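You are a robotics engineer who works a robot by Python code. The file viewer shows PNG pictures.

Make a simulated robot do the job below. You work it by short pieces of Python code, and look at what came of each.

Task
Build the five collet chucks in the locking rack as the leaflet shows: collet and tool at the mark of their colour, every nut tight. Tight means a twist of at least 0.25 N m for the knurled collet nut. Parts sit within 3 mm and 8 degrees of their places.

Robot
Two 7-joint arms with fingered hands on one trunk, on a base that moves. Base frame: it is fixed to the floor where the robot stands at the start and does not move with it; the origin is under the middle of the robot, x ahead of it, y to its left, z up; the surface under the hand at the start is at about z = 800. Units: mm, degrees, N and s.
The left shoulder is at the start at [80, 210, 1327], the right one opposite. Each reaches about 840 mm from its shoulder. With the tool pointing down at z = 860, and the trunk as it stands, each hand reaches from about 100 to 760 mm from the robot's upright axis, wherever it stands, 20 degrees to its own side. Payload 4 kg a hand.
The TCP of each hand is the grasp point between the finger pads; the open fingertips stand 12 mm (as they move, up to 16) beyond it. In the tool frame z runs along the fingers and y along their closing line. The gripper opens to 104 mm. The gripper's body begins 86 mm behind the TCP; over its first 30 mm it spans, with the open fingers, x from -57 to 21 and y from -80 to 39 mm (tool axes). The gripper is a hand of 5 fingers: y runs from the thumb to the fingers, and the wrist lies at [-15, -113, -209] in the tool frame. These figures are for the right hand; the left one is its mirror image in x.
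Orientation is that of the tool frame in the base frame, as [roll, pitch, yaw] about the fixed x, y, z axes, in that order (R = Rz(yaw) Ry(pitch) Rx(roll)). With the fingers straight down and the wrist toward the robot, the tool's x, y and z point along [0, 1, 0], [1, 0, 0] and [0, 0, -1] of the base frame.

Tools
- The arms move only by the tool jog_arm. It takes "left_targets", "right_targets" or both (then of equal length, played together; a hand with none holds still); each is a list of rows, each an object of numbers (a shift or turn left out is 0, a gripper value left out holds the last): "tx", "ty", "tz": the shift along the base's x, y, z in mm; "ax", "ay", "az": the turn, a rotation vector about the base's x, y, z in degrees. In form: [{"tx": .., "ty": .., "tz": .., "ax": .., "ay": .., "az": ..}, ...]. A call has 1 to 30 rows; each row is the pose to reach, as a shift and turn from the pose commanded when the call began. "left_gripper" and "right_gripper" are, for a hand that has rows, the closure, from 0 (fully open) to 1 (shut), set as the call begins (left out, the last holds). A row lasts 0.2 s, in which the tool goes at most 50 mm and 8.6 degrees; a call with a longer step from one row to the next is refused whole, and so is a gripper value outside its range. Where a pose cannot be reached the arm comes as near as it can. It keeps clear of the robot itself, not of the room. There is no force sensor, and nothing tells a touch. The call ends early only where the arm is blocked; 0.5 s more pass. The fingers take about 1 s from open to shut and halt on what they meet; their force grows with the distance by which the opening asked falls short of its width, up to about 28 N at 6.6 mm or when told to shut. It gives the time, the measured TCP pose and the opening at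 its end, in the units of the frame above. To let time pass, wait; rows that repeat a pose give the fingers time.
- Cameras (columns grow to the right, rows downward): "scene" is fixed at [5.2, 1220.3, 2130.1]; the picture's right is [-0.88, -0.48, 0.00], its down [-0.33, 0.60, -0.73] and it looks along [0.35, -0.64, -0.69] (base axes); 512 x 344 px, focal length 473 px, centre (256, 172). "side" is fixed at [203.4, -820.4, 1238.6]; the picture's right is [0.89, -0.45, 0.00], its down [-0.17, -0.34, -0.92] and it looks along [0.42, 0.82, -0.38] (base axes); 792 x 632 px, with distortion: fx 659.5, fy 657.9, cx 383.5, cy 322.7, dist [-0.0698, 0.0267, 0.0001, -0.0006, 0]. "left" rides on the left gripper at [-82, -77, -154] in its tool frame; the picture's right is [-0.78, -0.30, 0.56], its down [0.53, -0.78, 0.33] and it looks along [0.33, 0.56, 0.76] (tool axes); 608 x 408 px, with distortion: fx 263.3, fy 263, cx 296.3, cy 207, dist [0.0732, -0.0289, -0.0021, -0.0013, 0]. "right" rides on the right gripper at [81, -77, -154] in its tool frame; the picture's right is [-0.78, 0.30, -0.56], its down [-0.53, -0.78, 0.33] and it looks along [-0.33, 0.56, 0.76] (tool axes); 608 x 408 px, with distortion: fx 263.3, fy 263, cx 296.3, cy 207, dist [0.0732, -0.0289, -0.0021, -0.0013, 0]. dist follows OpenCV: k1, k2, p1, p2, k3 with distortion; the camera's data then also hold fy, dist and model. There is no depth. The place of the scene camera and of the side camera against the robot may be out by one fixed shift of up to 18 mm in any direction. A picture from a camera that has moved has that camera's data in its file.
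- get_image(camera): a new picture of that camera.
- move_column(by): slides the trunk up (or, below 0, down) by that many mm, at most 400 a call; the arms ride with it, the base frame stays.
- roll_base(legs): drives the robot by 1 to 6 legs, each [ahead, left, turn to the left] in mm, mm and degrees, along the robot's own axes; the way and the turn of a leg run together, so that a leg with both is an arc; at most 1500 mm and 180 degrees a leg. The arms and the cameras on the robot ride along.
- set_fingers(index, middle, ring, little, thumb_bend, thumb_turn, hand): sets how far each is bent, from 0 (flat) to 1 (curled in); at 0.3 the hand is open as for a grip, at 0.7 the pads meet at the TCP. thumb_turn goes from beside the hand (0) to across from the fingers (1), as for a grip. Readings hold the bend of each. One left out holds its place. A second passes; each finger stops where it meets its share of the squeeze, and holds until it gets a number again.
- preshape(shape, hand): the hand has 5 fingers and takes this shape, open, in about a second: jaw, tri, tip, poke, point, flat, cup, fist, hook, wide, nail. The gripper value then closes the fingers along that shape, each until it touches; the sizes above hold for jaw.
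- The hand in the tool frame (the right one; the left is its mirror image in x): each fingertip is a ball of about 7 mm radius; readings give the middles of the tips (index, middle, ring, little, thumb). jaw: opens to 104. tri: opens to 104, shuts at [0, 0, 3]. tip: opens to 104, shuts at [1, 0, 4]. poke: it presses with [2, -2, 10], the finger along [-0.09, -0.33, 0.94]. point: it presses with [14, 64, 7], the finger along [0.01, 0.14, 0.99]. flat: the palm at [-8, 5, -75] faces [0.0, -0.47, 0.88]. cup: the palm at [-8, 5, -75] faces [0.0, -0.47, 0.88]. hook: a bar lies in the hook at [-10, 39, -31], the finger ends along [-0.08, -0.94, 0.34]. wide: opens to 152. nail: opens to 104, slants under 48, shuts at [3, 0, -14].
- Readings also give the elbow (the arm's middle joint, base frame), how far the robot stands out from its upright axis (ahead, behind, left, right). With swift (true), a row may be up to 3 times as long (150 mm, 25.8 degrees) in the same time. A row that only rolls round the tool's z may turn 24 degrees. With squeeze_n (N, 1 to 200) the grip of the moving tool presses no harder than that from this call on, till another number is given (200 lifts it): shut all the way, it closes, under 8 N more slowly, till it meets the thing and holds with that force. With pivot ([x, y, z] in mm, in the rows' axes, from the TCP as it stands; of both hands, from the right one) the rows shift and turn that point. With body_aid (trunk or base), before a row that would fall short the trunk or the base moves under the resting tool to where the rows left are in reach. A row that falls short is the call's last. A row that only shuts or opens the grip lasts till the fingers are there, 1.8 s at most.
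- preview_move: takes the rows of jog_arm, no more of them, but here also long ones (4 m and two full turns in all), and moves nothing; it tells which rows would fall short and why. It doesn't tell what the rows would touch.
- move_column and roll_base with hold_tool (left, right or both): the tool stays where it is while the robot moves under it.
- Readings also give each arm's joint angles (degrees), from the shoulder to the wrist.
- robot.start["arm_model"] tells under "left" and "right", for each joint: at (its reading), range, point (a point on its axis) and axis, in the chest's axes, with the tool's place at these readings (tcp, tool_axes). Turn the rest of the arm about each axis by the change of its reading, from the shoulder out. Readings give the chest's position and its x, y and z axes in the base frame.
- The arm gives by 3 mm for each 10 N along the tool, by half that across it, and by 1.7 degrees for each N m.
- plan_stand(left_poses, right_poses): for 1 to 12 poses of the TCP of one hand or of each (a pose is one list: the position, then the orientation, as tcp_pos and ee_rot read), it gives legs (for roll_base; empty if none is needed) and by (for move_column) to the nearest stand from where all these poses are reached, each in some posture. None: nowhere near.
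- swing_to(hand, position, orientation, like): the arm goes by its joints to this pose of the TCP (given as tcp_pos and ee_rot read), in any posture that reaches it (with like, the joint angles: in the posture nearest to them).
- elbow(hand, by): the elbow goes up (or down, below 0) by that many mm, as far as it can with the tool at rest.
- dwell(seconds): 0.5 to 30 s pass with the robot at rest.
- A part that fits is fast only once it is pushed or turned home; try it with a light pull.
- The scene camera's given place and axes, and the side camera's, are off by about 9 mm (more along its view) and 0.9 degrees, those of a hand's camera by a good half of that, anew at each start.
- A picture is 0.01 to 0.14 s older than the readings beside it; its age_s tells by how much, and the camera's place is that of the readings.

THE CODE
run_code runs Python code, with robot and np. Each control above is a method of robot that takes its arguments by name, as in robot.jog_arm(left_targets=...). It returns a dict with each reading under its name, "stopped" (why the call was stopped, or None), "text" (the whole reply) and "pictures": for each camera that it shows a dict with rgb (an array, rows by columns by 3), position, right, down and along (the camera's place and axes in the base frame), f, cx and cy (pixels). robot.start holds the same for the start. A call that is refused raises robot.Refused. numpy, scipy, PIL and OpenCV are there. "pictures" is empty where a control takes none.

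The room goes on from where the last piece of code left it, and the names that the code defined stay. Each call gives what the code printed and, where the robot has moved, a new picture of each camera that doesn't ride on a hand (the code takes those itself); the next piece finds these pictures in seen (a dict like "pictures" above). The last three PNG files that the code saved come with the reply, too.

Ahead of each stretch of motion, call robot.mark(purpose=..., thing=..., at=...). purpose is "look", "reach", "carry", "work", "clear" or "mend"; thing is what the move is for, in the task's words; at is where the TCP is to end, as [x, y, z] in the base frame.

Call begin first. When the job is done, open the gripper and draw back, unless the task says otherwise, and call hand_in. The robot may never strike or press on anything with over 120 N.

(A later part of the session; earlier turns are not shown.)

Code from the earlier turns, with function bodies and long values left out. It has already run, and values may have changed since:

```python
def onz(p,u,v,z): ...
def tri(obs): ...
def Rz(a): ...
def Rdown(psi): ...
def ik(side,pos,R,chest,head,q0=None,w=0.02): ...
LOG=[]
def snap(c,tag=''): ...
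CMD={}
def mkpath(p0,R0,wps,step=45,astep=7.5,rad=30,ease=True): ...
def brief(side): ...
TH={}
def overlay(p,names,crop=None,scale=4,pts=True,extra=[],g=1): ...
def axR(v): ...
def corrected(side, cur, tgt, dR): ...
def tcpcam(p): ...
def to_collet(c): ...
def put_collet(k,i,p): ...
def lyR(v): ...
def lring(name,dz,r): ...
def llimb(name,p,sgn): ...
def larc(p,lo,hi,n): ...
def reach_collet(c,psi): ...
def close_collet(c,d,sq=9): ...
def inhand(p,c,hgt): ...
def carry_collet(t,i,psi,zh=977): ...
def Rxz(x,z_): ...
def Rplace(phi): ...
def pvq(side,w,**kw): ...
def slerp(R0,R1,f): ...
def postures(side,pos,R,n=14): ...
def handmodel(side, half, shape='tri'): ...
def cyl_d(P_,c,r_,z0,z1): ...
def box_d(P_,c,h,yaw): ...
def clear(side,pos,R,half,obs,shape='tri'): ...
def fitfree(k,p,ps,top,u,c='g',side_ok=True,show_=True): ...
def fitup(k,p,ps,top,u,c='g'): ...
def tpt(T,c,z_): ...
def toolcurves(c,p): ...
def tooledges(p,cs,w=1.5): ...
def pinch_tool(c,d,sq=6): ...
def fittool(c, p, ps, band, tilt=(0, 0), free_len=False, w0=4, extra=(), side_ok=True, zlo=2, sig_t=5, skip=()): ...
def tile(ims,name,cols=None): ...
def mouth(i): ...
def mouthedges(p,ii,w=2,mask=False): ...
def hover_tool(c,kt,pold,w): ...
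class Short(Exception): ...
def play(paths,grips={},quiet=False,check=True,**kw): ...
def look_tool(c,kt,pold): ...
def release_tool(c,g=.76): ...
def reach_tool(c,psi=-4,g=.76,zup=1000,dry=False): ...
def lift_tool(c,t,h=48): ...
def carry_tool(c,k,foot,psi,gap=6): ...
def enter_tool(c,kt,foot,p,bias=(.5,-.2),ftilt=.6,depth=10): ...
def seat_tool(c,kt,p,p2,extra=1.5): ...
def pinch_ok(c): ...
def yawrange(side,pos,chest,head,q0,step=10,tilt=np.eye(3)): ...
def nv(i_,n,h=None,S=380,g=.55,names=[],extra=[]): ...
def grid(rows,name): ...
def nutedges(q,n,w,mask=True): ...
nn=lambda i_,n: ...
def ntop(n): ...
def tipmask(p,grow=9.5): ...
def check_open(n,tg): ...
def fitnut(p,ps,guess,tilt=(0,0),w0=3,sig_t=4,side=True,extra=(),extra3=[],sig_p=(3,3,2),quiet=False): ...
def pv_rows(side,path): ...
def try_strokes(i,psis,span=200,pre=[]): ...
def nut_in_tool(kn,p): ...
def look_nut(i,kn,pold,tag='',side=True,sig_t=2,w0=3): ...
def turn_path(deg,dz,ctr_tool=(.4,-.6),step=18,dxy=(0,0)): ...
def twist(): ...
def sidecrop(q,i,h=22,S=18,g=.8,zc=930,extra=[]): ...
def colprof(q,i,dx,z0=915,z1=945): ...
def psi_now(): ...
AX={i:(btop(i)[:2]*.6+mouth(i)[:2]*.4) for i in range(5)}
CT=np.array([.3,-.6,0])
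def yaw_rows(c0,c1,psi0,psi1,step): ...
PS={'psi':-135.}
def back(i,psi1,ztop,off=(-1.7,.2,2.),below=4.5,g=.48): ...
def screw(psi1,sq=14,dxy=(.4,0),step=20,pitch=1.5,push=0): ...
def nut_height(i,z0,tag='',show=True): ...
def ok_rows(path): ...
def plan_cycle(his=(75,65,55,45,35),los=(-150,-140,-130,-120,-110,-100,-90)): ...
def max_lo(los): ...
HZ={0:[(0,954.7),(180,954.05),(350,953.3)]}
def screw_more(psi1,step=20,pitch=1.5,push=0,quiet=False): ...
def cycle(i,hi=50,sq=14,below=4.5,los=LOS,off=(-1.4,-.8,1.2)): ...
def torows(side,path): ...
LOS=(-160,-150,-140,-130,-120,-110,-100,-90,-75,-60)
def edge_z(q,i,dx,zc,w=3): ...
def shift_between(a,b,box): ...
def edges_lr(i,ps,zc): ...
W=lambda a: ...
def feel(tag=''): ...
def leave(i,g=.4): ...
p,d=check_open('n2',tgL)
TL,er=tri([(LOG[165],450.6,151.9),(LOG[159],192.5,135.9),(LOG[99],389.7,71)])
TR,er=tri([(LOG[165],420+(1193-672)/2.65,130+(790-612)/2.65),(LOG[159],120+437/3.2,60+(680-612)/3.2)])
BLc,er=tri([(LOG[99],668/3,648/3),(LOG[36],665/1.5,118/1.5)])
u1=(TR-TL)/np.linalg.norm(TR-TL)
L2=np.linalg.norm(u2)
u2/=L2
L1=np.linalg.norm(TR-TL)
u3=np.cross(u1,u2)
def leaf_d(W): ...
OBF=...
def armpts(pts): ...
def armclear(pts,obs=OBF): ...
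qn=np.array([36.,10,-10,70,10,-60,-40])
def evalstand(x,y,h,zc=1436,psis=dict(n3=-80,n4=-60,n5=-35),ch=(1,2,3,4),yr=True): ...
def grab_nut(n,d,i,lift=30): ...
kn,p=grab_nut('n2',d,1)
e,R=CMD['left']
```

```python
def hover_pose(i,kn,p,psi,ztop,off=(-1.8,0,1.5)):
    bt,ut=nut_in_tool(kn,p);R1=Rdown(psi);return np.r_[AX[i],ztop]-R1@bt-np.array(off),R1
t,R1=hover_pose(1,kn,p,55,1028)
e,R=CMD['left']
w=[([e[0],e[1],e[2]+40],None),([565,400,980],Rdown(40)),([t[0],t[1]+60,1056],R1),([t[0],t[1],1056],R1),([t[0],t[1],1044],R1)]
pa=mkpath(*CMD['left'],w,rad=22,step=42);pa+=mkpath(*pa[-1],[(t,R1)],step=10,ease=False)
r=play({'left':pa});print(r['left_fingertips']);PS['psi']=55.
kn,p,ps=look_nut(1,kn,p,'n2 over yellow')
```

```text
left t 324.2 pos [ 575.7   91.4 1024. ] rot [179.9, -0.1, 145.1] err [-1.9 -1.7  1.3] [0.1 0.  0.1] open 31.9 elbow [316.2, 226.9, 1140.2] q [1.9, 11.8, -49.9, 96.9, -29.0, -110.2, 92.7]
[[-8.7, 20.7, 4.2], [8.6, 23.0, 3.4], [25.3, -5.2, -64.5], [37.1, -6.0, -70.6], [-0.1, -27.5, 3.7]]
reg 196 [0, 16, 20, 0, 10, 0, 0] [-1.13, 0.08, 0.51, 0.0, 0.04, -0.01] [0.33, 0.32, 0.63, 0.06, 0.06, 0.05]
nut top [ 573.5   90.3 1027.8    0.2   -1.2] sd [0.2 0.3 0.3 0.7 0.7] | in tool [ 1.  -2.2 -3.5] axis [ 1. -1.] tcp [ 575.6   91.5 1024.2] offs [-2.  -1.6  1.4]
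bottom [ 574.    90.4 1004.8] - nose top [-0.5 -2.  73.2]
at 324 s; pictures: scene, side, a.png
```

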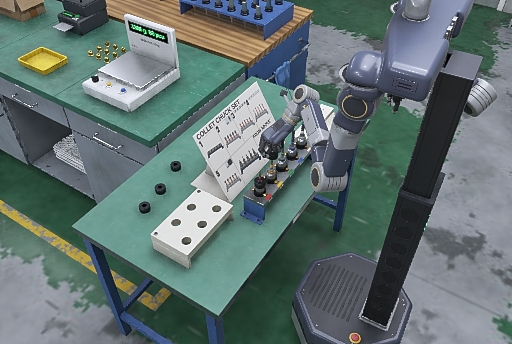

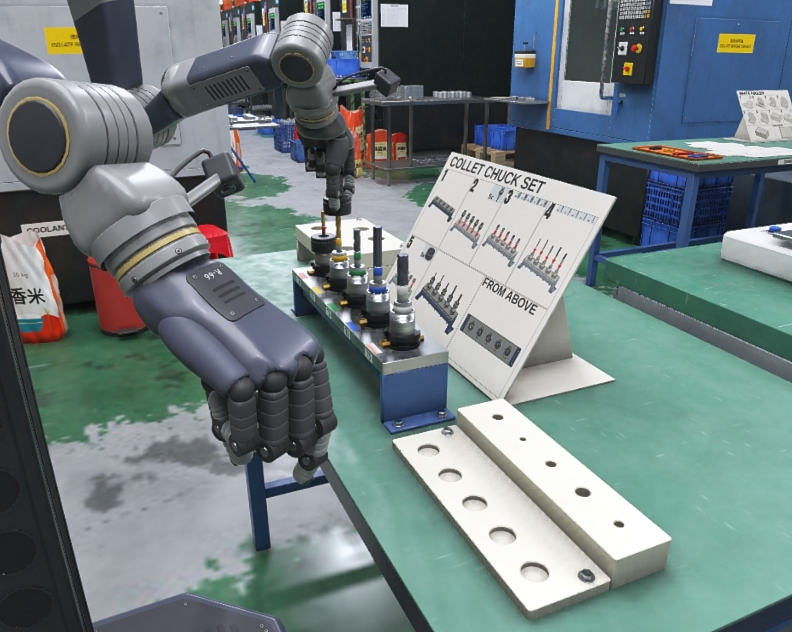

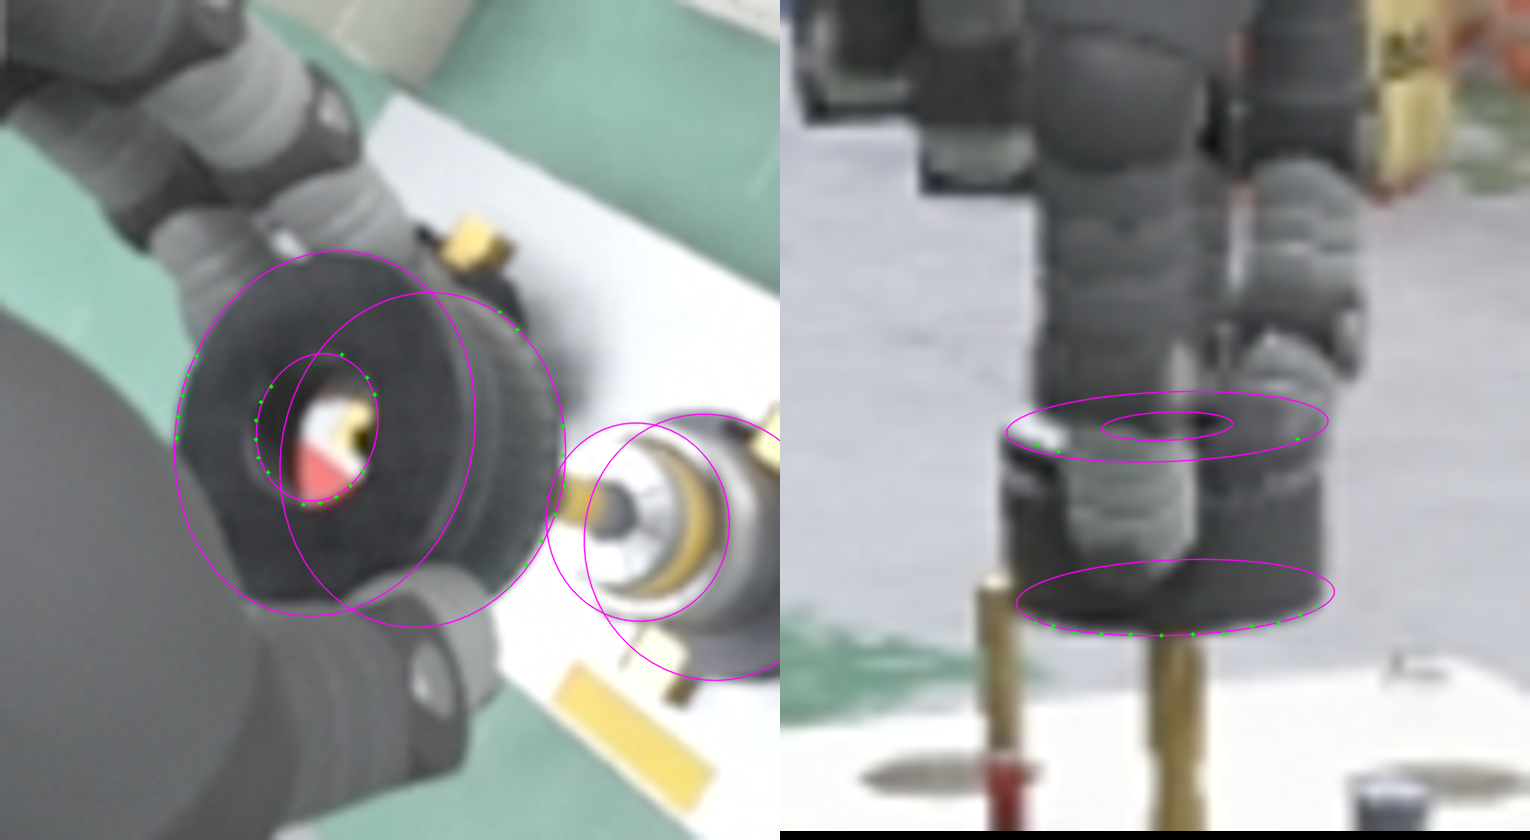

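```python
def lower_nut(i,kn,p,zbot=935.5,ftilt=.5,lead=1):
    v=TH[kn];mid=v[:3]-11*axR(v)[:,2];dR=slerp(np.eye(3),axR(v).T,ftilt)
    e1,R=corrected('left',mid,np.r_[AX[i],mid[2]-1],dR);dz=(mid[2]-1-12)-zbot
    pa=[(e1,R)]*lead+mkpath(e1,R,[(e1-[0,0,dz],R)],step=13)
    r=play({'left':pa});print(r['left_fingertips'])
    return look_nut(i,kn,p,'low')
kn,p,ps=lower_nut(1,kn,p)
```

```text
left t 326.2 pos [575.   92.6 954.5] rot [-179.5, -0.3, 144.9] err [-3.3 -2.3  1.1] [-0.1 -0.1 -0.1] open 31.8 elbow [292.8, 227.8, 1136.9] q [3.1, 7.6, -48.9, 86.5, -30.4, -97.8, 97.5]
[[-8.7, 20.7, 4.2], [8.6, 23.0, 3.4], [24.8, -3.9, -65.3], [37.1, -6.0, -70.6], [-0.1, -27.5, 3.7]]
reg 198 [0, 0, 14, 0, 5, 0, 0] [-0.87, -0.93, 0.21, -0.02, 0.02, 0.01] [0.32, 0.33, 0.75, 0.06, 0.06, 0.06]
nut top [573.8  93.9 957.7   0.1  -0.6] sd [0.2 0.3 0.4 0.9 0.7] | in tool [ 1.6 -1.9 -2.2] axis [ 0.8 -0.8] tcp [576.3  94.5 955.5] offs [-2.5 -1.   1.7]
bottom [574.1  93.9 934.7] - nose top [-0.4  1.5  3.1]
at 326 s; pictures: scene, side, a.png
```

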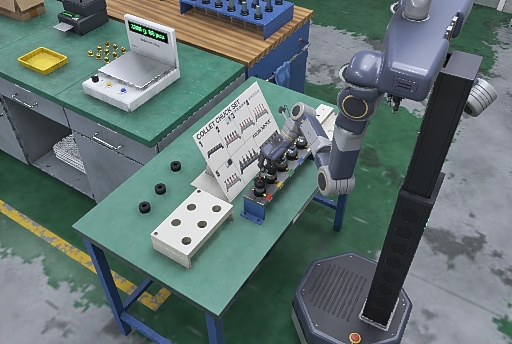

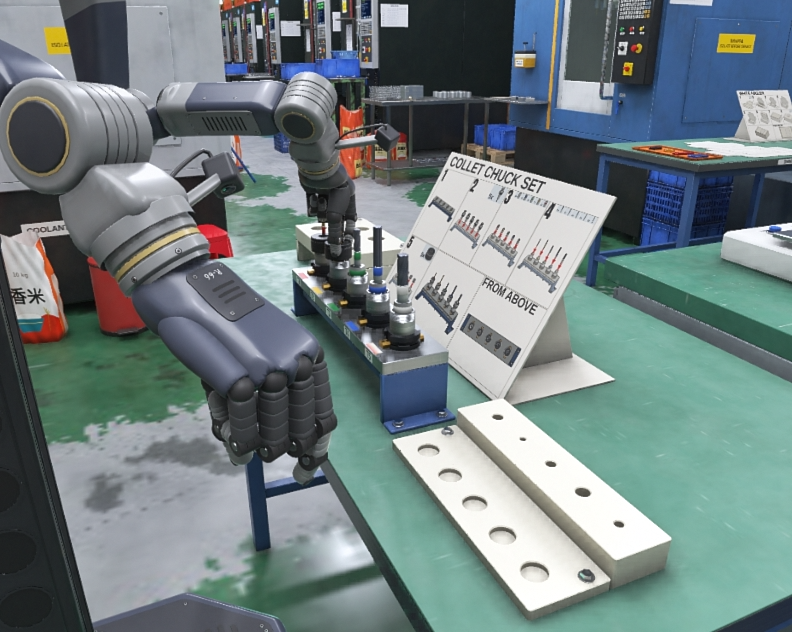

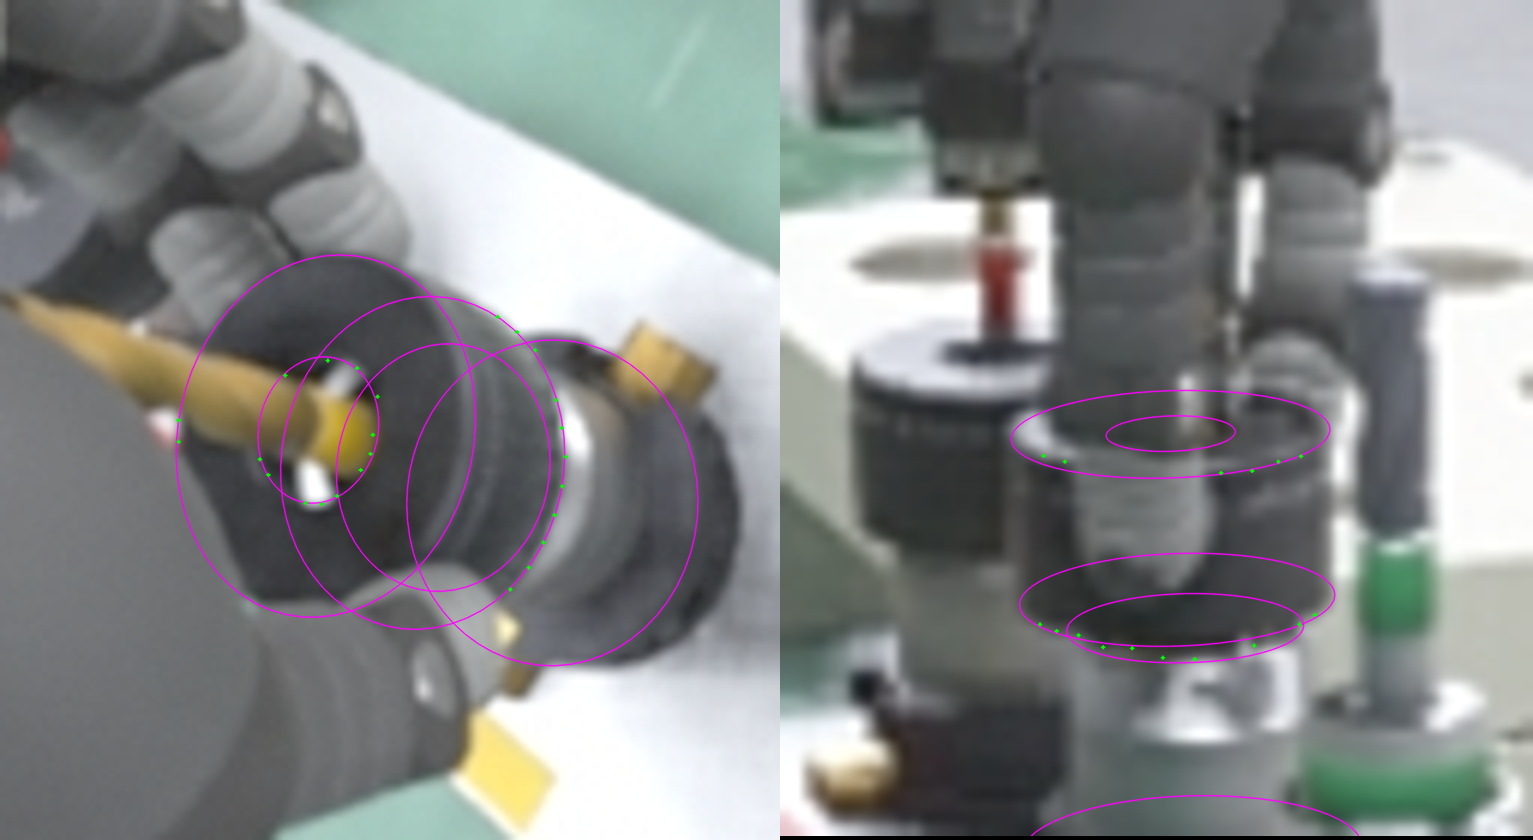

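```python
def start_nut(i,kn,p,dxy,dz,psi1=-160):
    robot.mark(purpose='work',thing='collet nut',at=[float(AX[i][0]),float(AX[i][1]),950.])
    bt,ut=nut_in_tool(kn,p);e,R=CMD['left'];e1=e+[*dxy,0];e2=e1-[0,0,dz]
    CMDs=CMD['left'];CMD['left']=(e2,R);tp=turn_path(psi1-PS['psi'],(psi1-PS['psi'])/240,ctr_tool=(bt[0]*.5,bt[1]*.8),step=18);CMD['left']=CMDs
    # level the hand in the course of the stroke
    n=len(tp);tp=[(a,slerp(b,Rdown(np.degrees(np.arctan2(b[1,1],b[0,1]))),min(1,(j+1)/4))) for j,(a,b) in enumerate(tp)]
    r=play({'left':[(e1-[0,0,dz*.3],R),(e1-[0,0,dz*.7],R),(e2,R),(e2,R)]+tp});deg=PS['psi']-psi1;PS['psi']=psi1;twist()
    k,p,ps=nut_height(i,954.7-deg/240);HZ[i]=[(deg,round(float(TH[k][2]),2))];print(HZ[i])
    return k,p,ps
kn,p,ps=start_nut(1,kn,p,(.4,-.8),5.2)
```

```text
left t 330.0 pos [571.9  92.4 950.8] rot [179.7, -0.1, -69.7] err [-3.6 -1.2  3.5] [-0.2  0.2  0.3] open 31.9 elbow [402.1, 221.5, 1169.8] q [0.0, 29.9, -22.2, 56.6, 35.3, -113.4, -137.4]
  twist err 0.30 tips [[-8.7, 20.7, 4.2], [8.8, 21.8, 4.0], [-0.1, -27.5, 3.7]] shear 0.2 [70.0, -250.0]
nut top [574.1  92.5 954.1  -0.2  -0.1] sd [0.2 0.1 0.2 0.5 0.5] | in tool [ 0.6 -2.  -3.6] axis [-0.1  0.4] tcp [572.   92.4 950.6] offs [-3.5 -1.2  3.3]
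[(215.0, 954.13)]
at 330 s; pictures: scene, side, a.png
```

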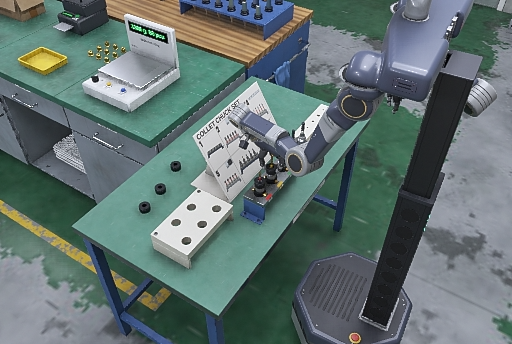

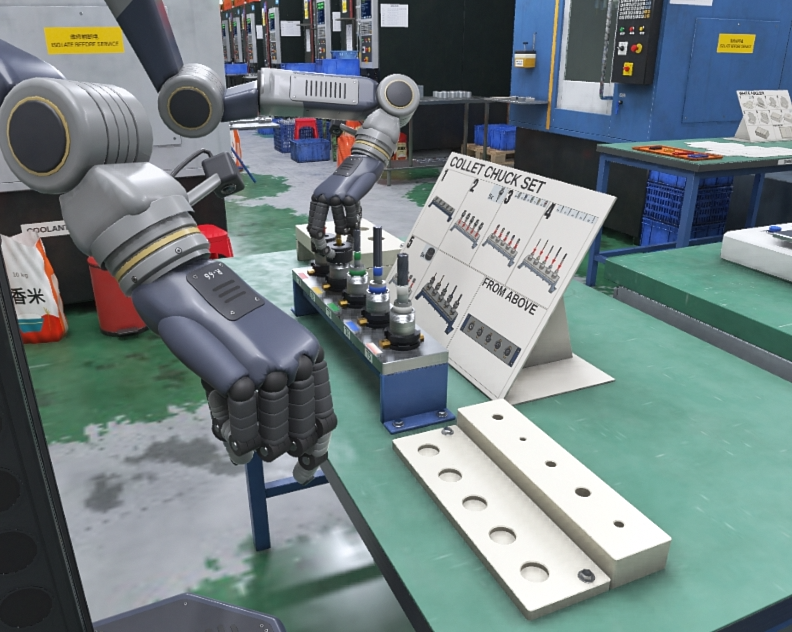

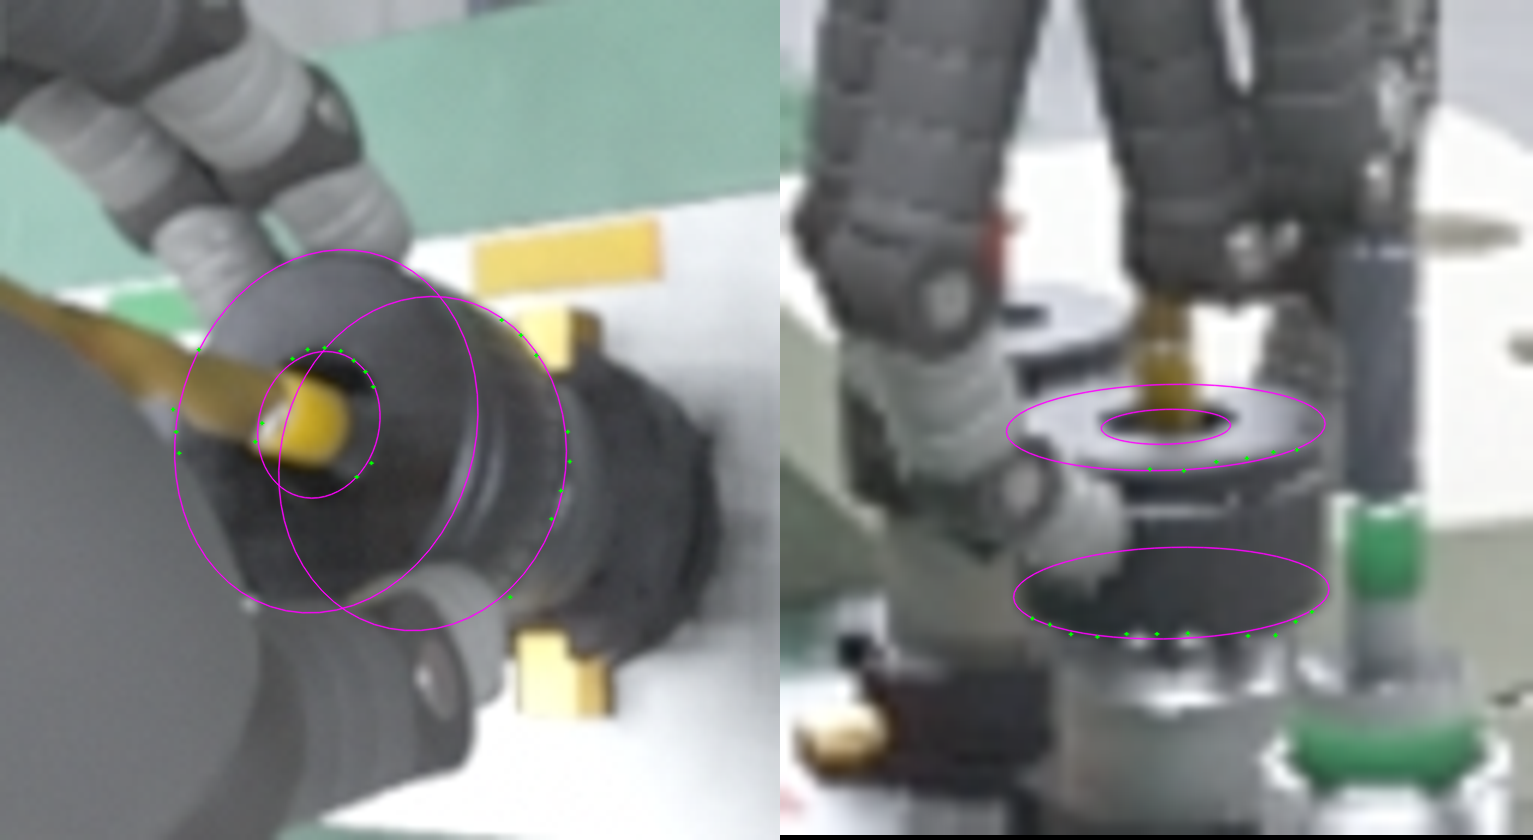

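```python
CT[:]=[.1,-1.2,0]
def cycle(i,hi=62,sq=14,below=4.5,los=LOS,off=(-2.8,-1.3,1.5),dxy=(.3,0)):
    tot,zt=HZ[i][-1];zt=.5*zt+.5*(954.7-tot/240)
    back(i,hi,zt,off=off,below=below)
    lo=max_lo(los);screw(lo,sq=sq,push=.3,dxy=dxy)
    k,p,ps=nut_height(i,zt-(hi-lo)/240);HZ[i].append((tot+hi-lo,round(float(TH[k][2]),2)));print('==> stroke',hi,lo,'height',HZ[i][-1],'expected %.2f'%(954.7-HZ[i][-1][0]/240))
    return k,p,ps
for n_ in range(2): kn,p,ps=cycle(1)
```

```text
left t 334.4 pos [575.8  93.9 949.3] rot [179.6, 0.2, 152.0] err [-2.  -0.6  1.3] [ 0.3 -0.4  0. ] open 54.1 elbow [312.3, 226.4, 1140.8] q [2.2, 11.2, -51.6, 82.6, -26.7, -102.1, 107.0]
left t 338.1 pos [572.2  93.  947. ] rot [179.8, 0.0, -69.7] err [-4.1 -0.1  0.3] [-0.1  0.2  0.3] open 32.0 elbow [400.7, 220.9, 1166.7] q [0.9, 30.2, -24.3, 55.8, 36.5, -112.4, -137.1]
  twist err 0.30 tips [[-8.8, 21.2, 3.9], [9.2, 21.7, 3.9], [0.1, -27.3, 3.2]] shear 0.1 [60.0, -250.0]
nut top [574.8  92.4 953.2  -0.4  -0.3] sd [0.2 0.1 0.2 0.5 0.5] | in tool [ 0.5 -2.3 -6.3] axis [-0.5  0.4] tcp [572.5  92.1 946.9] offs [-3.9 -0.7  0.2]
==> stroke 62 -160 height (437.0, 953.18) expected 952.88
left t 342.1 pos [576.4  93.2 949.2] rot [179.9, -0.1, 152.2] err [-1.4 -1.3  2.2] [0.1 0.  0.2] open 54.8 elbow [218.9, 91.3, 1162.4] q [78.0, -25.0, -94.5, 82.6, -62.2, -80.8, 85.9]
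left t 346.3 pos [574.8  90.5 947.3] rot [179.8, -0.6, -70.4] err [-1.5 -2.6  1.5] [-0.6 -0.  -0.4] open 33.2 elbow [414.2, 240.5, 1178.3] q [7.3, 32.7, -38.0, 55.5, 45.9, -109.5, -134.1]
  twist err -0.40 tips [[-8.5, 22.5, 3.9], [9.2, 23.0, 3.9], [-1.4, -25.7, 3.3]] shear 1.7 [60.0, -270.0]
nut top [574.8  92.  952.1  -0.4  -0.4] sd [0.2 0.1 0.2 0.5 0.5] | in tool [-2.3 -1.5 -4.7] axis [0.  0.2] tcp [574.2  89.3 947.4] offs [-1.9 -3.5  1.6]
==> stroke 62 -160 height (659.0, 952.07) expected 951.95
at 346 s; pictures: scene, side, a.png
```

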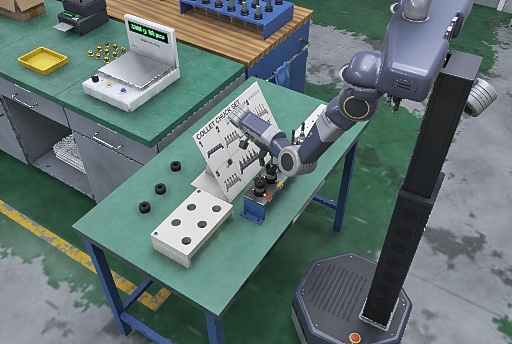

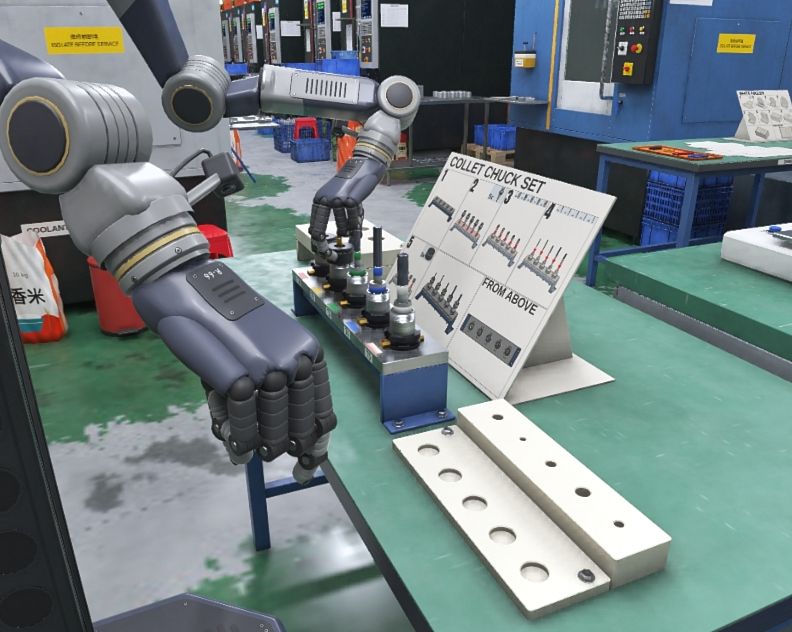

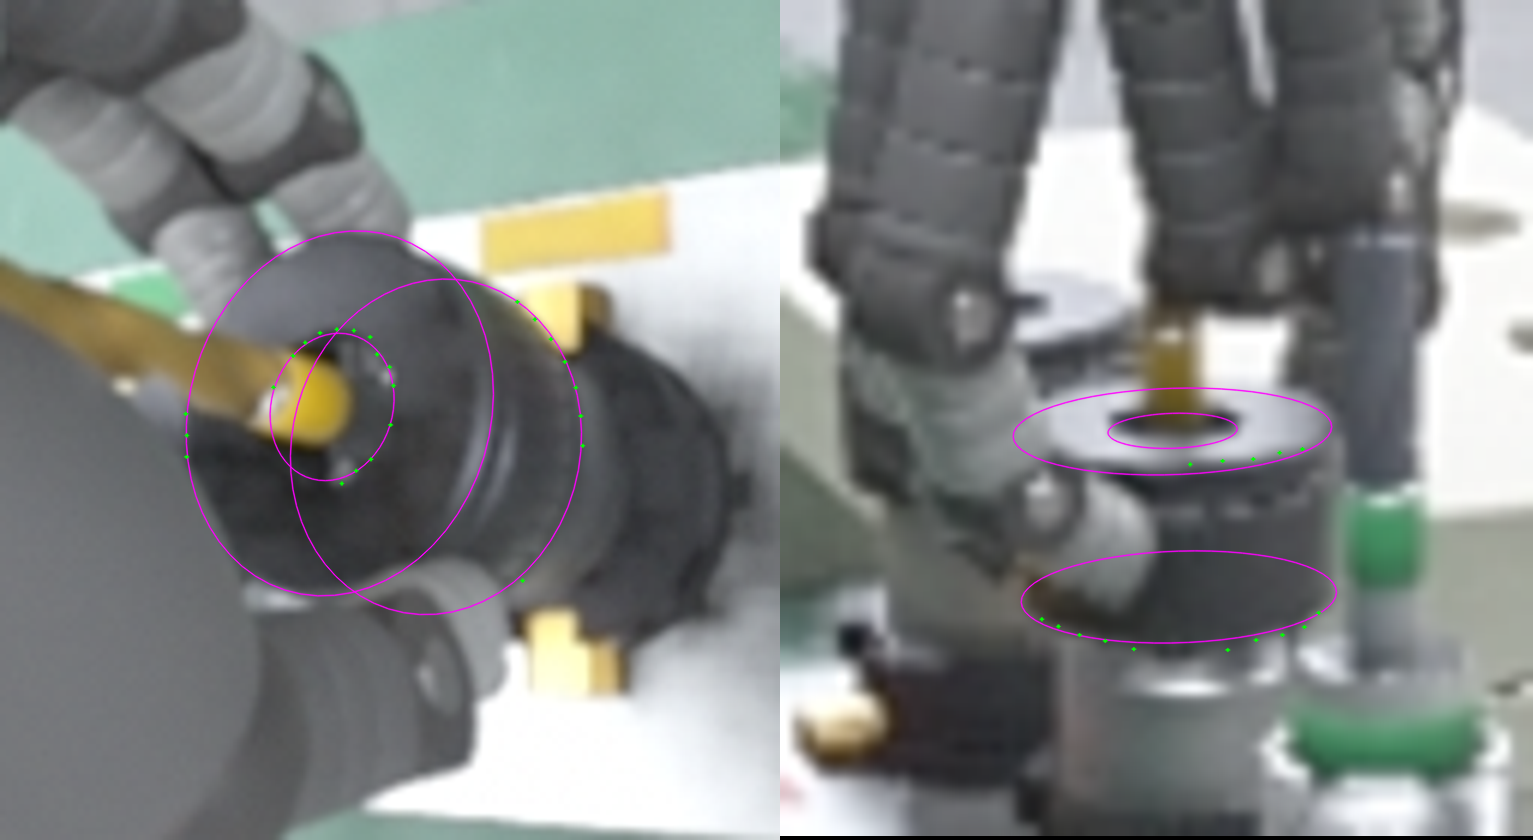

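```python
for n_ in range(3): kn,p,ps=cycle(1,off=(-1.9,-1.4,1.7),dxy=(0,1.2),below=4.2)
```

```text
left t 350.4 pos [574.1  92.7 946.4] rot [179.6, 0.1, 152.2] err [-2.8 -1.9  0.3] [ 0.3 -0.3  0.2] open 54.1 elbow [209.0, 45.9, 1194.6] q [78.0, -35.2, -82.7, 82.4, -73.2, -71.0, 82.5]
left t 354.0 pos [573.4  92.  946.9] rot [179.5, -0.1, -70.4] err [-1.7 -2.4  2. ] [-0.3  0.4 -0.4] open 31.6 elbow [413.2, 245.3, 1174.7] q [8.6, 33.0, -40.3, 55.5, 47.2, -109.2, -133.8]
  twist err -0.40 tips [[-8.7, 22.9, 3.5], [9.7, 21.4, 4.3], [0.3, -25.5, 3.0]] shear 0.2 [70.0, -270.0]
nut top [573.4  92.9 951.5  -0.5  -0.3] sd [0.1 0.2 0.2 0.5 0.5] | in tool [-2.  -1.3 -5.1] axis [-0.5  0.4] tcp [572.8  90.6 946.4] offs [-2.1 -3.4  1.7]
==> stroke 62 -160 height (881.0, 951.5) expected 951.03
left t 358.0 pos [575.7  94.6 948.3] rot [179.7, 0.2, 151.8] err [-1.2  0.   2.9] [ 0.2 -0.3 -0.2] open 54.2 elbow [211.0, 43.8, 1192.2] q [77.8, -34.9, -82.9, 82.6, -72.8, -71.1, 82.2]
left t 362.1 pos [573.   92.  946.3] rot [179.7, -0.4, -70.2] err [-2.1 -2.4  2.2] [-0.5  0.1 -0.2] open 31.5 elbow [414.0, 244.1, 1178.3] q [8.8, 32.9, -40.4, 55.6, 47.4, -108.8, -133.8]
  twist err -0.20 tips [[-9.0, 21.2, 4.8], [7.9, 21.9, 3.4], [0.2, -27.1, 2.5]] shear -0.7 [70.0, -270.0]
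nut top [574.7  92.4 950.4  -0.2   0. ] sd [0.1 0.2 0.2 0.5 0.5] | in tool [-0.3 -2.1 -4.4] axis [0.3 0.2] tcp [572.9  91.4 946. ] offs [-2.2 -2.9  2. ]
==> stroke 62 -160 height (1103.0, 950.37) expected 950.10
left t 366.1 pos [575.2  94.2 944. ] rot [179.9, 0.0, 152.0] err [-1.7 -0.4 -0.3] [ 0.1 -0.   0. ] open 54.0 elbow [213.7, 41.6, 1193.0] q [78.5, -35.3, -82.9, 82.1, -73.2, -71.0, 82.1]
left t 370.0 pos [572.9  91.4 946.1] rot [179.8, -0.1, -70.4] err [-2.2 -3.   3. ] [-0.2  0.2 -0.4] open 32.4 elbow [411.9, 244.5, 1174.8] q [8.6, 32.9, -40.3, 55.4, 46.9, -108.9, -134.0]
  twist err -0.40 tips [[-9.6, 21.8, 4.3], [8.7, 22.1, 4.2], [0.7, -26.0, 3.7]] shear -1.2 [70.0, -270.0]
nut top [574.7  92.4 949.3  -0.3  -0. ] sd [0.2 0.2 0.2 0.5 0.5] | in tool [-0.6 -1.4 -4.7] axis [-0.2  0.2] tcp [573.6  91.4 944.6] offs [-1.7 -3.1  2. ]
==> stroke 62 -160 height (1325.0, 949.28) expected 949.18
at 370 s; pictures: scene, side, a.png
```

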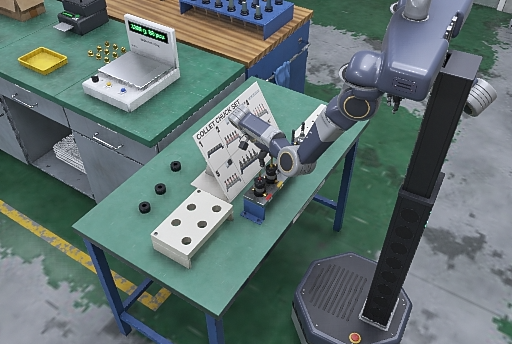

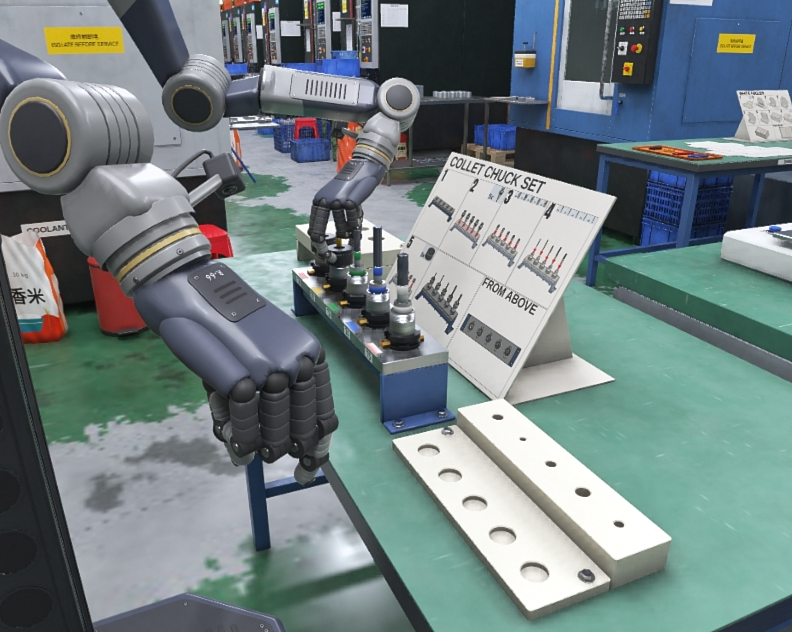

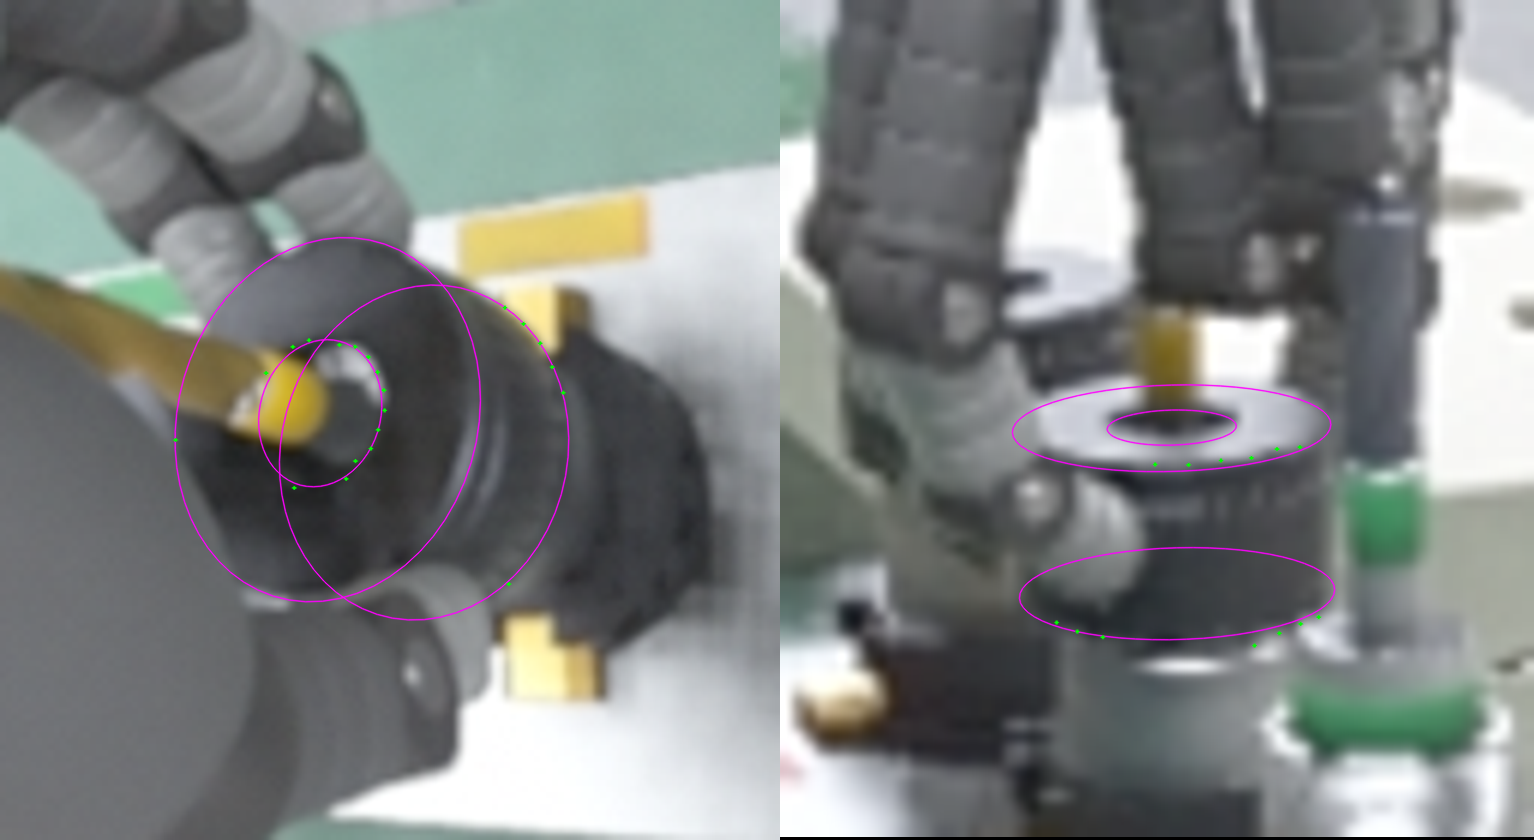

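```python
def finish(i,hi=62,first=100,off=(-1.7,-.8,1.5),below=4.2,lo_lim=-160,base=0.,goal=.75,dxy=(0,0)):
    tot,zt=HZ[i][-1]
    if hi is not None:
        back(i,hi,zt,off=off,below=below)
        screw(hi-first,sq=28,dxy=dxy);tot+=first
    f=feel();d0=f[2]
    while True:
        a=f[1]-base
        if a>=goal or np.linalg.norm((f[2]-d0)[:2])>4.5: break
        st=20 if (a<.25 and f[3]<3) else 9
        if PS['psi']-st<lo_lim: print('out of range');break
        screw_more(PS['psi']-st,step=10 if st>10 else 5,quiet=True);tot+=st;f=feel()
    HZ[i].append((tot,max(948.6,954.7-tot/240)));print('total',tot,'twist %.2f'%(f[1]-base))
    return f
f=finish(1)
kn,p,ps=nut_height(1,948.7)
```

```text
left t 373.9 pos [574.2  93.3 945.6] rot [179.9, 0.2, 152.2] err [-2.5 -0.7  2. ] [-0.  -0.2  0.2] open 54.6 elbow [211.3, 37.8, 1194.6] q [78.6, -36.7, -81.5, 82.1, -74.6, -69.6, 82.2]
left t 376.5 pos [575.6  92.6 943.6] rot [179.8, -0.2, 51.8] err [-1.3  0.5  0.4] [ 0.  -0.3 -0.2] open 30.6 elbow [194.6, 190.0, 1149.3] q [22.6, -11.2, -26.0, 97.7, 19.1, -58.1, -42.6]
  twist err -0.20 tips [[-9.0, 22.4, 3.6], [8.4, 22.3, 2.6], [0.9, -25.6, 1.9]] shear -1.2 [180.0, -140.0]
  feel psi -38 yaw err cam -0.26 read -0.20 | tilt [ 0.1 -0.1] offs [-1.   0.3  0.8] shear -1.2 tips [[-9.0, 22.4], [8.4, 22.3], [0.9, -25.6]]
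  feel psi -58 yaw err cam -0.22 read -0.30 | tilt [ 0.  -0.3] offs [-0.6 -0.   0.7] shear -1.2 tips [[-9.0, 22.4], [8.4, 22.3], [0.9, -25.6]]
  feel psi -78 yaw err cam 0.04 read 0.00 | tilt [-0.1  0. ] offs [-0.7  0.   0.6] shear -1.2 tips [[-9.0, 22.4], [8.4, 22.3], [0.9, -25.6]]
  feel psi -98 yaw err cam -0.09 read -0.10 | tilt [-0.2 -0. ] offs [-0.2 -0.6  0.5] shear -1.2 tips [[-9.0, 22.4], [8.4, 22.3], [0.9, -25.6]]
  feel psi -118 yaw err cam 0.33 read 0.30 | tilt [-0.3  0. ] offs [ 0.1 -1.3  0.9] shear 1.8 tips [[-9.0, 22.4], [8.7, 21.4], [-2.0, -24.9]]
  feel psi -127 yaw err cam 0.04 read 0.00 | tilt [-0.2  0.3] offs [-0.3 -1.4  1.3] shear 4.0 tips [[-6.6, 22.8], [10.5, 21.1], [-2.0, -24.9]]
  feel psi -136 yaw err cam 0.20 read 0.20 | tilt [-0.2  0.3] offs [-0.8 -2.1  1.4] shear 2.8 tips [[-6.6, 22.8], [8.2, 20.8], [-2.0, -24.9]]
  feel psi -156 yaw err cam 0.57 read 0.60 | tilt [-0.2  0.5] offs [-1.1 -2.7  1.3] shear 1.9 tips [[-8.0, 22.8], [8.2, 20.8], [-1.8, -24.8]]
out of range
total 1543.0 twist 0.57
nut top [573.2  92.3 948.2   0.2  -0.2] sd [0.2 0.2 0.2 0.5 0.5] | in tool [-2.9 -0.6 -4.1] axis [0.1 0.9] tcp [573.8  89.4 944.1] offs [-1.1 -2.7  1.3]
at 383 s; pictures: scene, side, a.png
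```

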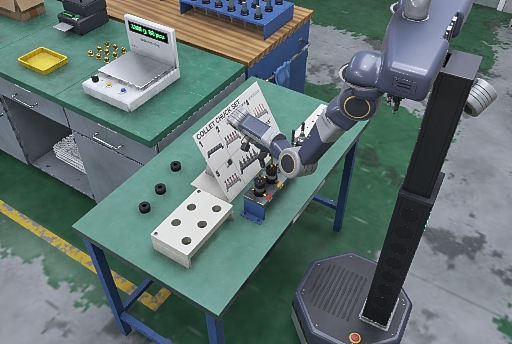

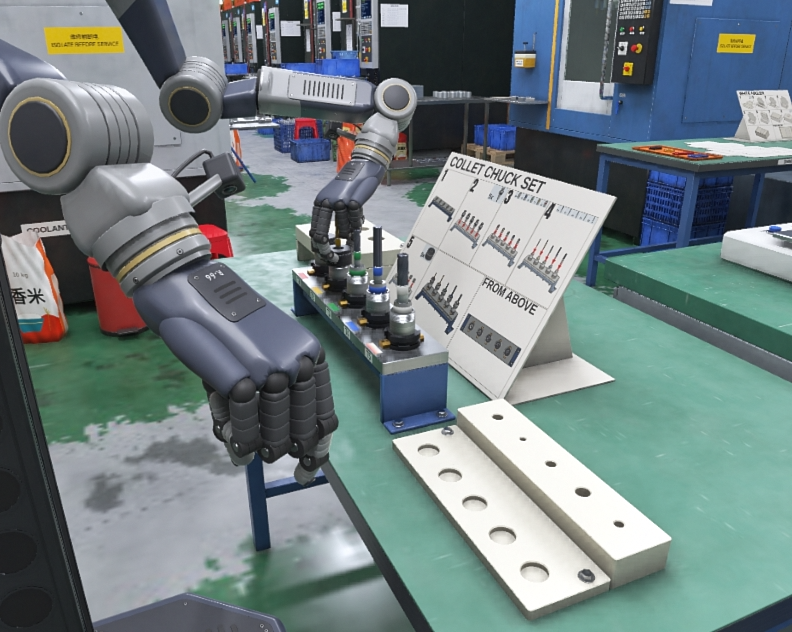

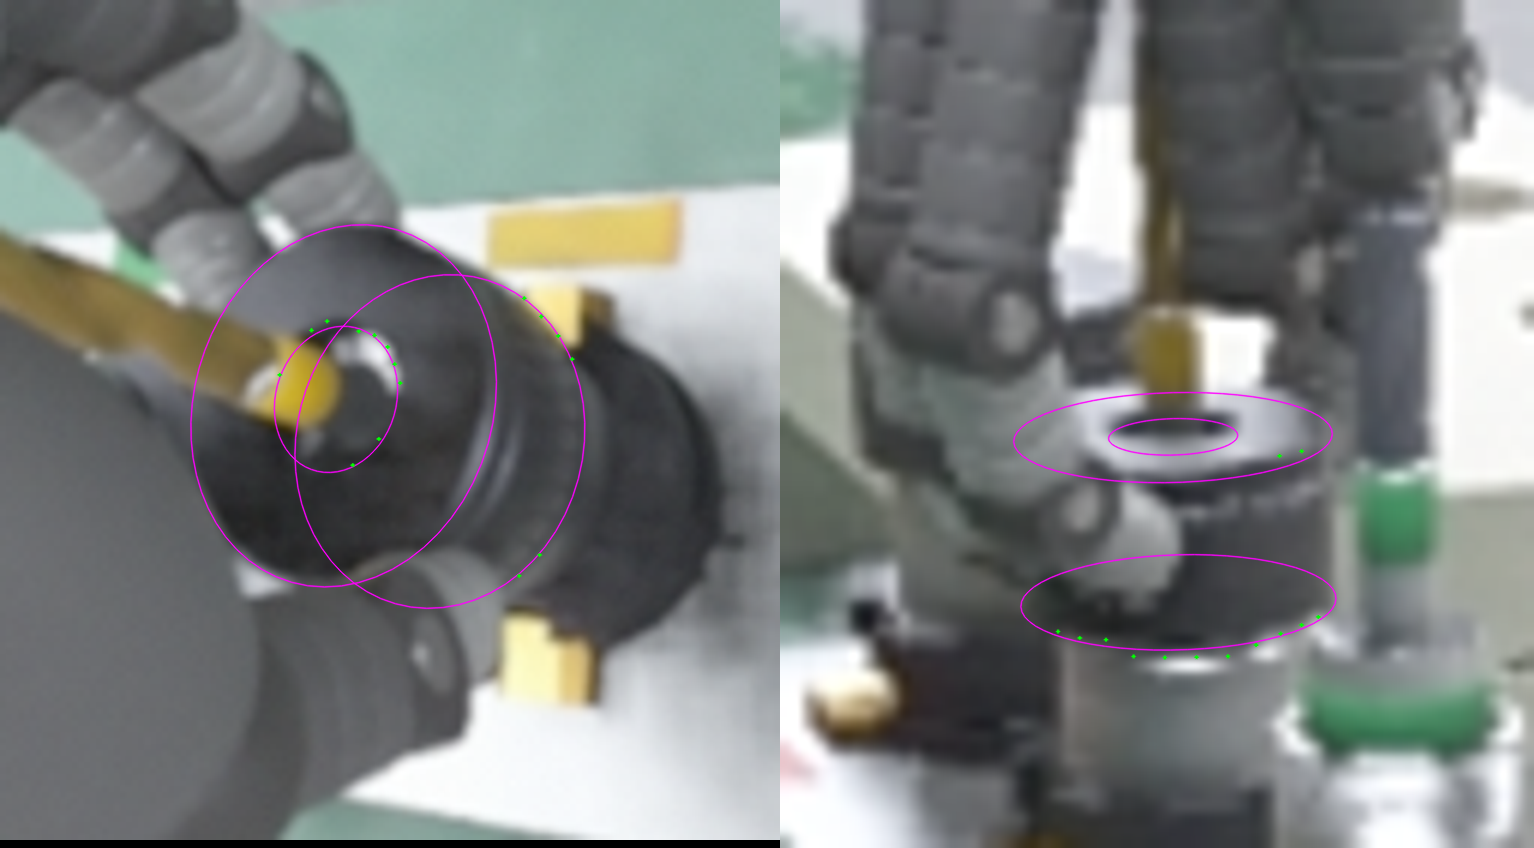

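```python
screw_more(PS['psi']-12,step=5,quiet=True);f=feel();brief('left')
```

```text
feel psi -168 yaw err cam 0.99 read 0.90 | tilt [-0.2  0.5] offs [-2.2 -2.7  1.8] shear 2.1 tips [[-8.0, 22.8], [8.7, 21.0], [-1.8, -24.8]]
left t 384.2 pos [572.8  90.9 945.1] rot [179.5, -0.2, -77.1] err [-2.  -1.9  2.5] [-0.3  0.4  0.9] open 29.1 elbow [422.3, 241.1, 1179.7] q [6.9, 34.6, -42.4, 53.4, 47.0, -110.0, -138.5]
at 384 s; pictures: scene, side
```

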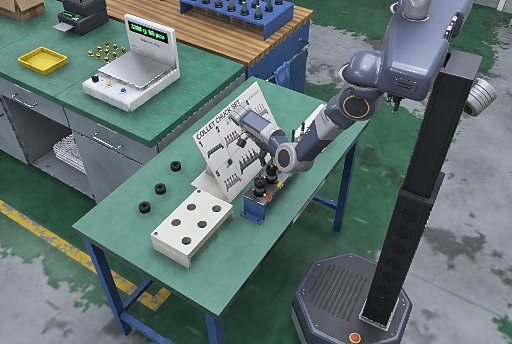

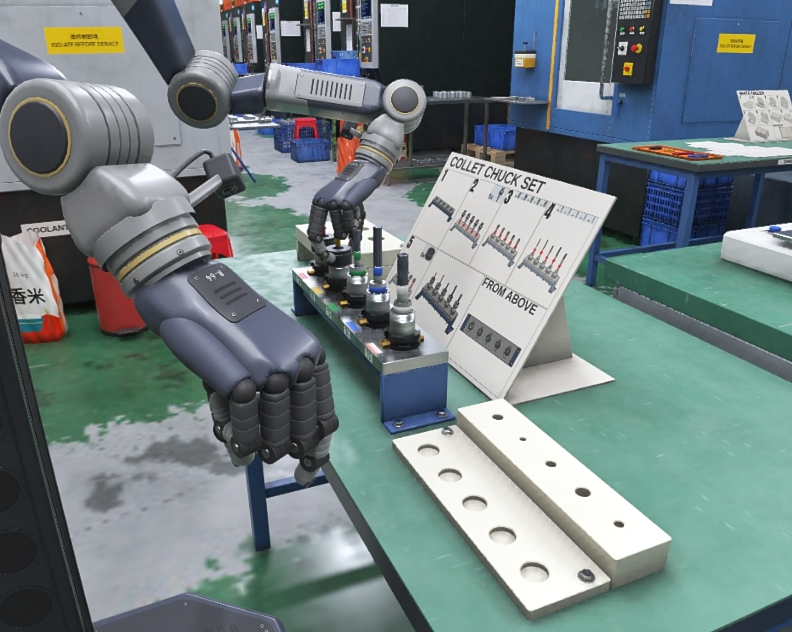

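```python
ps=snap('side');psc=snap('scene')
print('leg foot side',onz(ps,257,550,0),onz(ps,270,548,0),'scene',onz(LOG[159],216,338,0))
for z_ in(200,250,300):
    print(z_,'column foot (scene)',[onz(psc,*a,z_).round()[:2].tolist() for a in((366,312),(386,321),(401,303))],'left cam',[onz(LOG[170],*a,z_).round()[:2].tolist() for a in((400,148),(457,150))],'base corners',[onz(psc,*a,z_).round()[:2].tolist() for a in((293,300),(308,262),(350,255))])
print(tri([(LOG[170],457,150),(psc,366,312)]))
tile([overlay(psc,[],(170,230,430,344),4),overlay(ps,[],(200,240,400,580),1.35)],'a.png')
def ranges(x,y,h,i,zc=1436):
    chest=np.array([x,y,zc],float)+Rz(h)@[3,0,0];pos=np.array([*AX[i],945.]);best=None
    for seed in([25,15,-20,75,40,-100,-105],[10,30,-35,56,40,-112,-140]):
        a0=h-100;q,er,pts=ik('left',pos,Rdown(a0),chest,h,np.array(seed,float))
        if er>2: continue
        res=[]
        for sg in(1,-1):
            qq=q;a=a0
            for k_ in range(14 if sg>0 else 6):
                q2,er,pts=ik('left',pos,Rdown(a+sg*15),chest,h,qq)
                if er>2 or np.abs(q2-qq).max()>40: break
                a+=sg*15;qq=q2
            res.append(a)
        if best is None or res[0]-res[1]>best[0]-best[1]: best=res
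    return best
print('check A',ranges(186,-2,0,0),ranges(186,-2,0,1))
for st in[(380,200,-40),(370,230,-42),(390,230,-45),(360,230,-35),(380,230,-30),(390,160,-30)]:
    print(st,evalstand(*st,yr=False),[ranges(*st,i) for i in(2,3,4)])
```

```text
leg foot side [524.9 568.5   0. ] [558.8 560.6   0. ] scene [699.7 353.7   0. ]
200 column foot (scene) [[107.0, 3.0], [14.0, 2.0], [-19.0, -119.0]] left cam [[83.0, -90.0], [86.0, 94.0]] base corners [[423.0, 106.0], [449.0, -121.0], [282.0, -262.0]]
250 column foot (scene) [[104.0, 34.0], [14.0, 34.0], [-18.0, -84.0]] left cam [[110.0, -70.0], [113.0, 104.0]] base corners [[412.0, 135.0], [438.0, -87.0], [275.0, -223.0]]
300 column foot (scene) [[101.0, 66.0], [13.0, 65.0], [-18.0, -49.0]] left cam [[137.0, -49.0], [140.0, 115.0]] base corners [[401.0, 164.0], [426.0, -52.0], [268.0, -185.0]]
(array([115.6,  90.2, 294.1]), [27.9, 27.9])
check A [95, -190] [95, -190]
(380, 200, -40) {'n3': (0, 27, 41), 'n4': (0, 46, 122), 'n5': (0, 51, 169)} [[-50, -230], [70, -230], [40, -200]]
(370, 230, -42) {'n3': (0, 22, 47), 'n4': (0, 45, 130), 'n5': (0, 52, 180)} [[68, -232], [68, -232], [23, -187]]
(390, 230, -45) {'n3': (0, 33, 45), 'n4': (0, 51, 124), 'n5': (0, 56, 169)} [[-55, -235], [65, -235], [20, -205]]
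(360, 230, -35) {'n3': (2, 4, 55), 'n4': (0, 39, 139), 'n5': (0, 49, 194)} [[75, -225], [75, -225], [15, -180]]
(380, 230, -30) {'n3': (0, 4, 59), 'n4': (0, 42, 144), 'n5': (0, 52, 200)} [[80, -220], [50, -220], [5, -160]]
(390, 160, -30) {'n3': (0, 21, 40), 'n4': (0, 42, 122), 'n5': (0, 47, 171)} [[-55, -220], [80, -220], [50, -205]]
at 384 s; pictures: a.png
```

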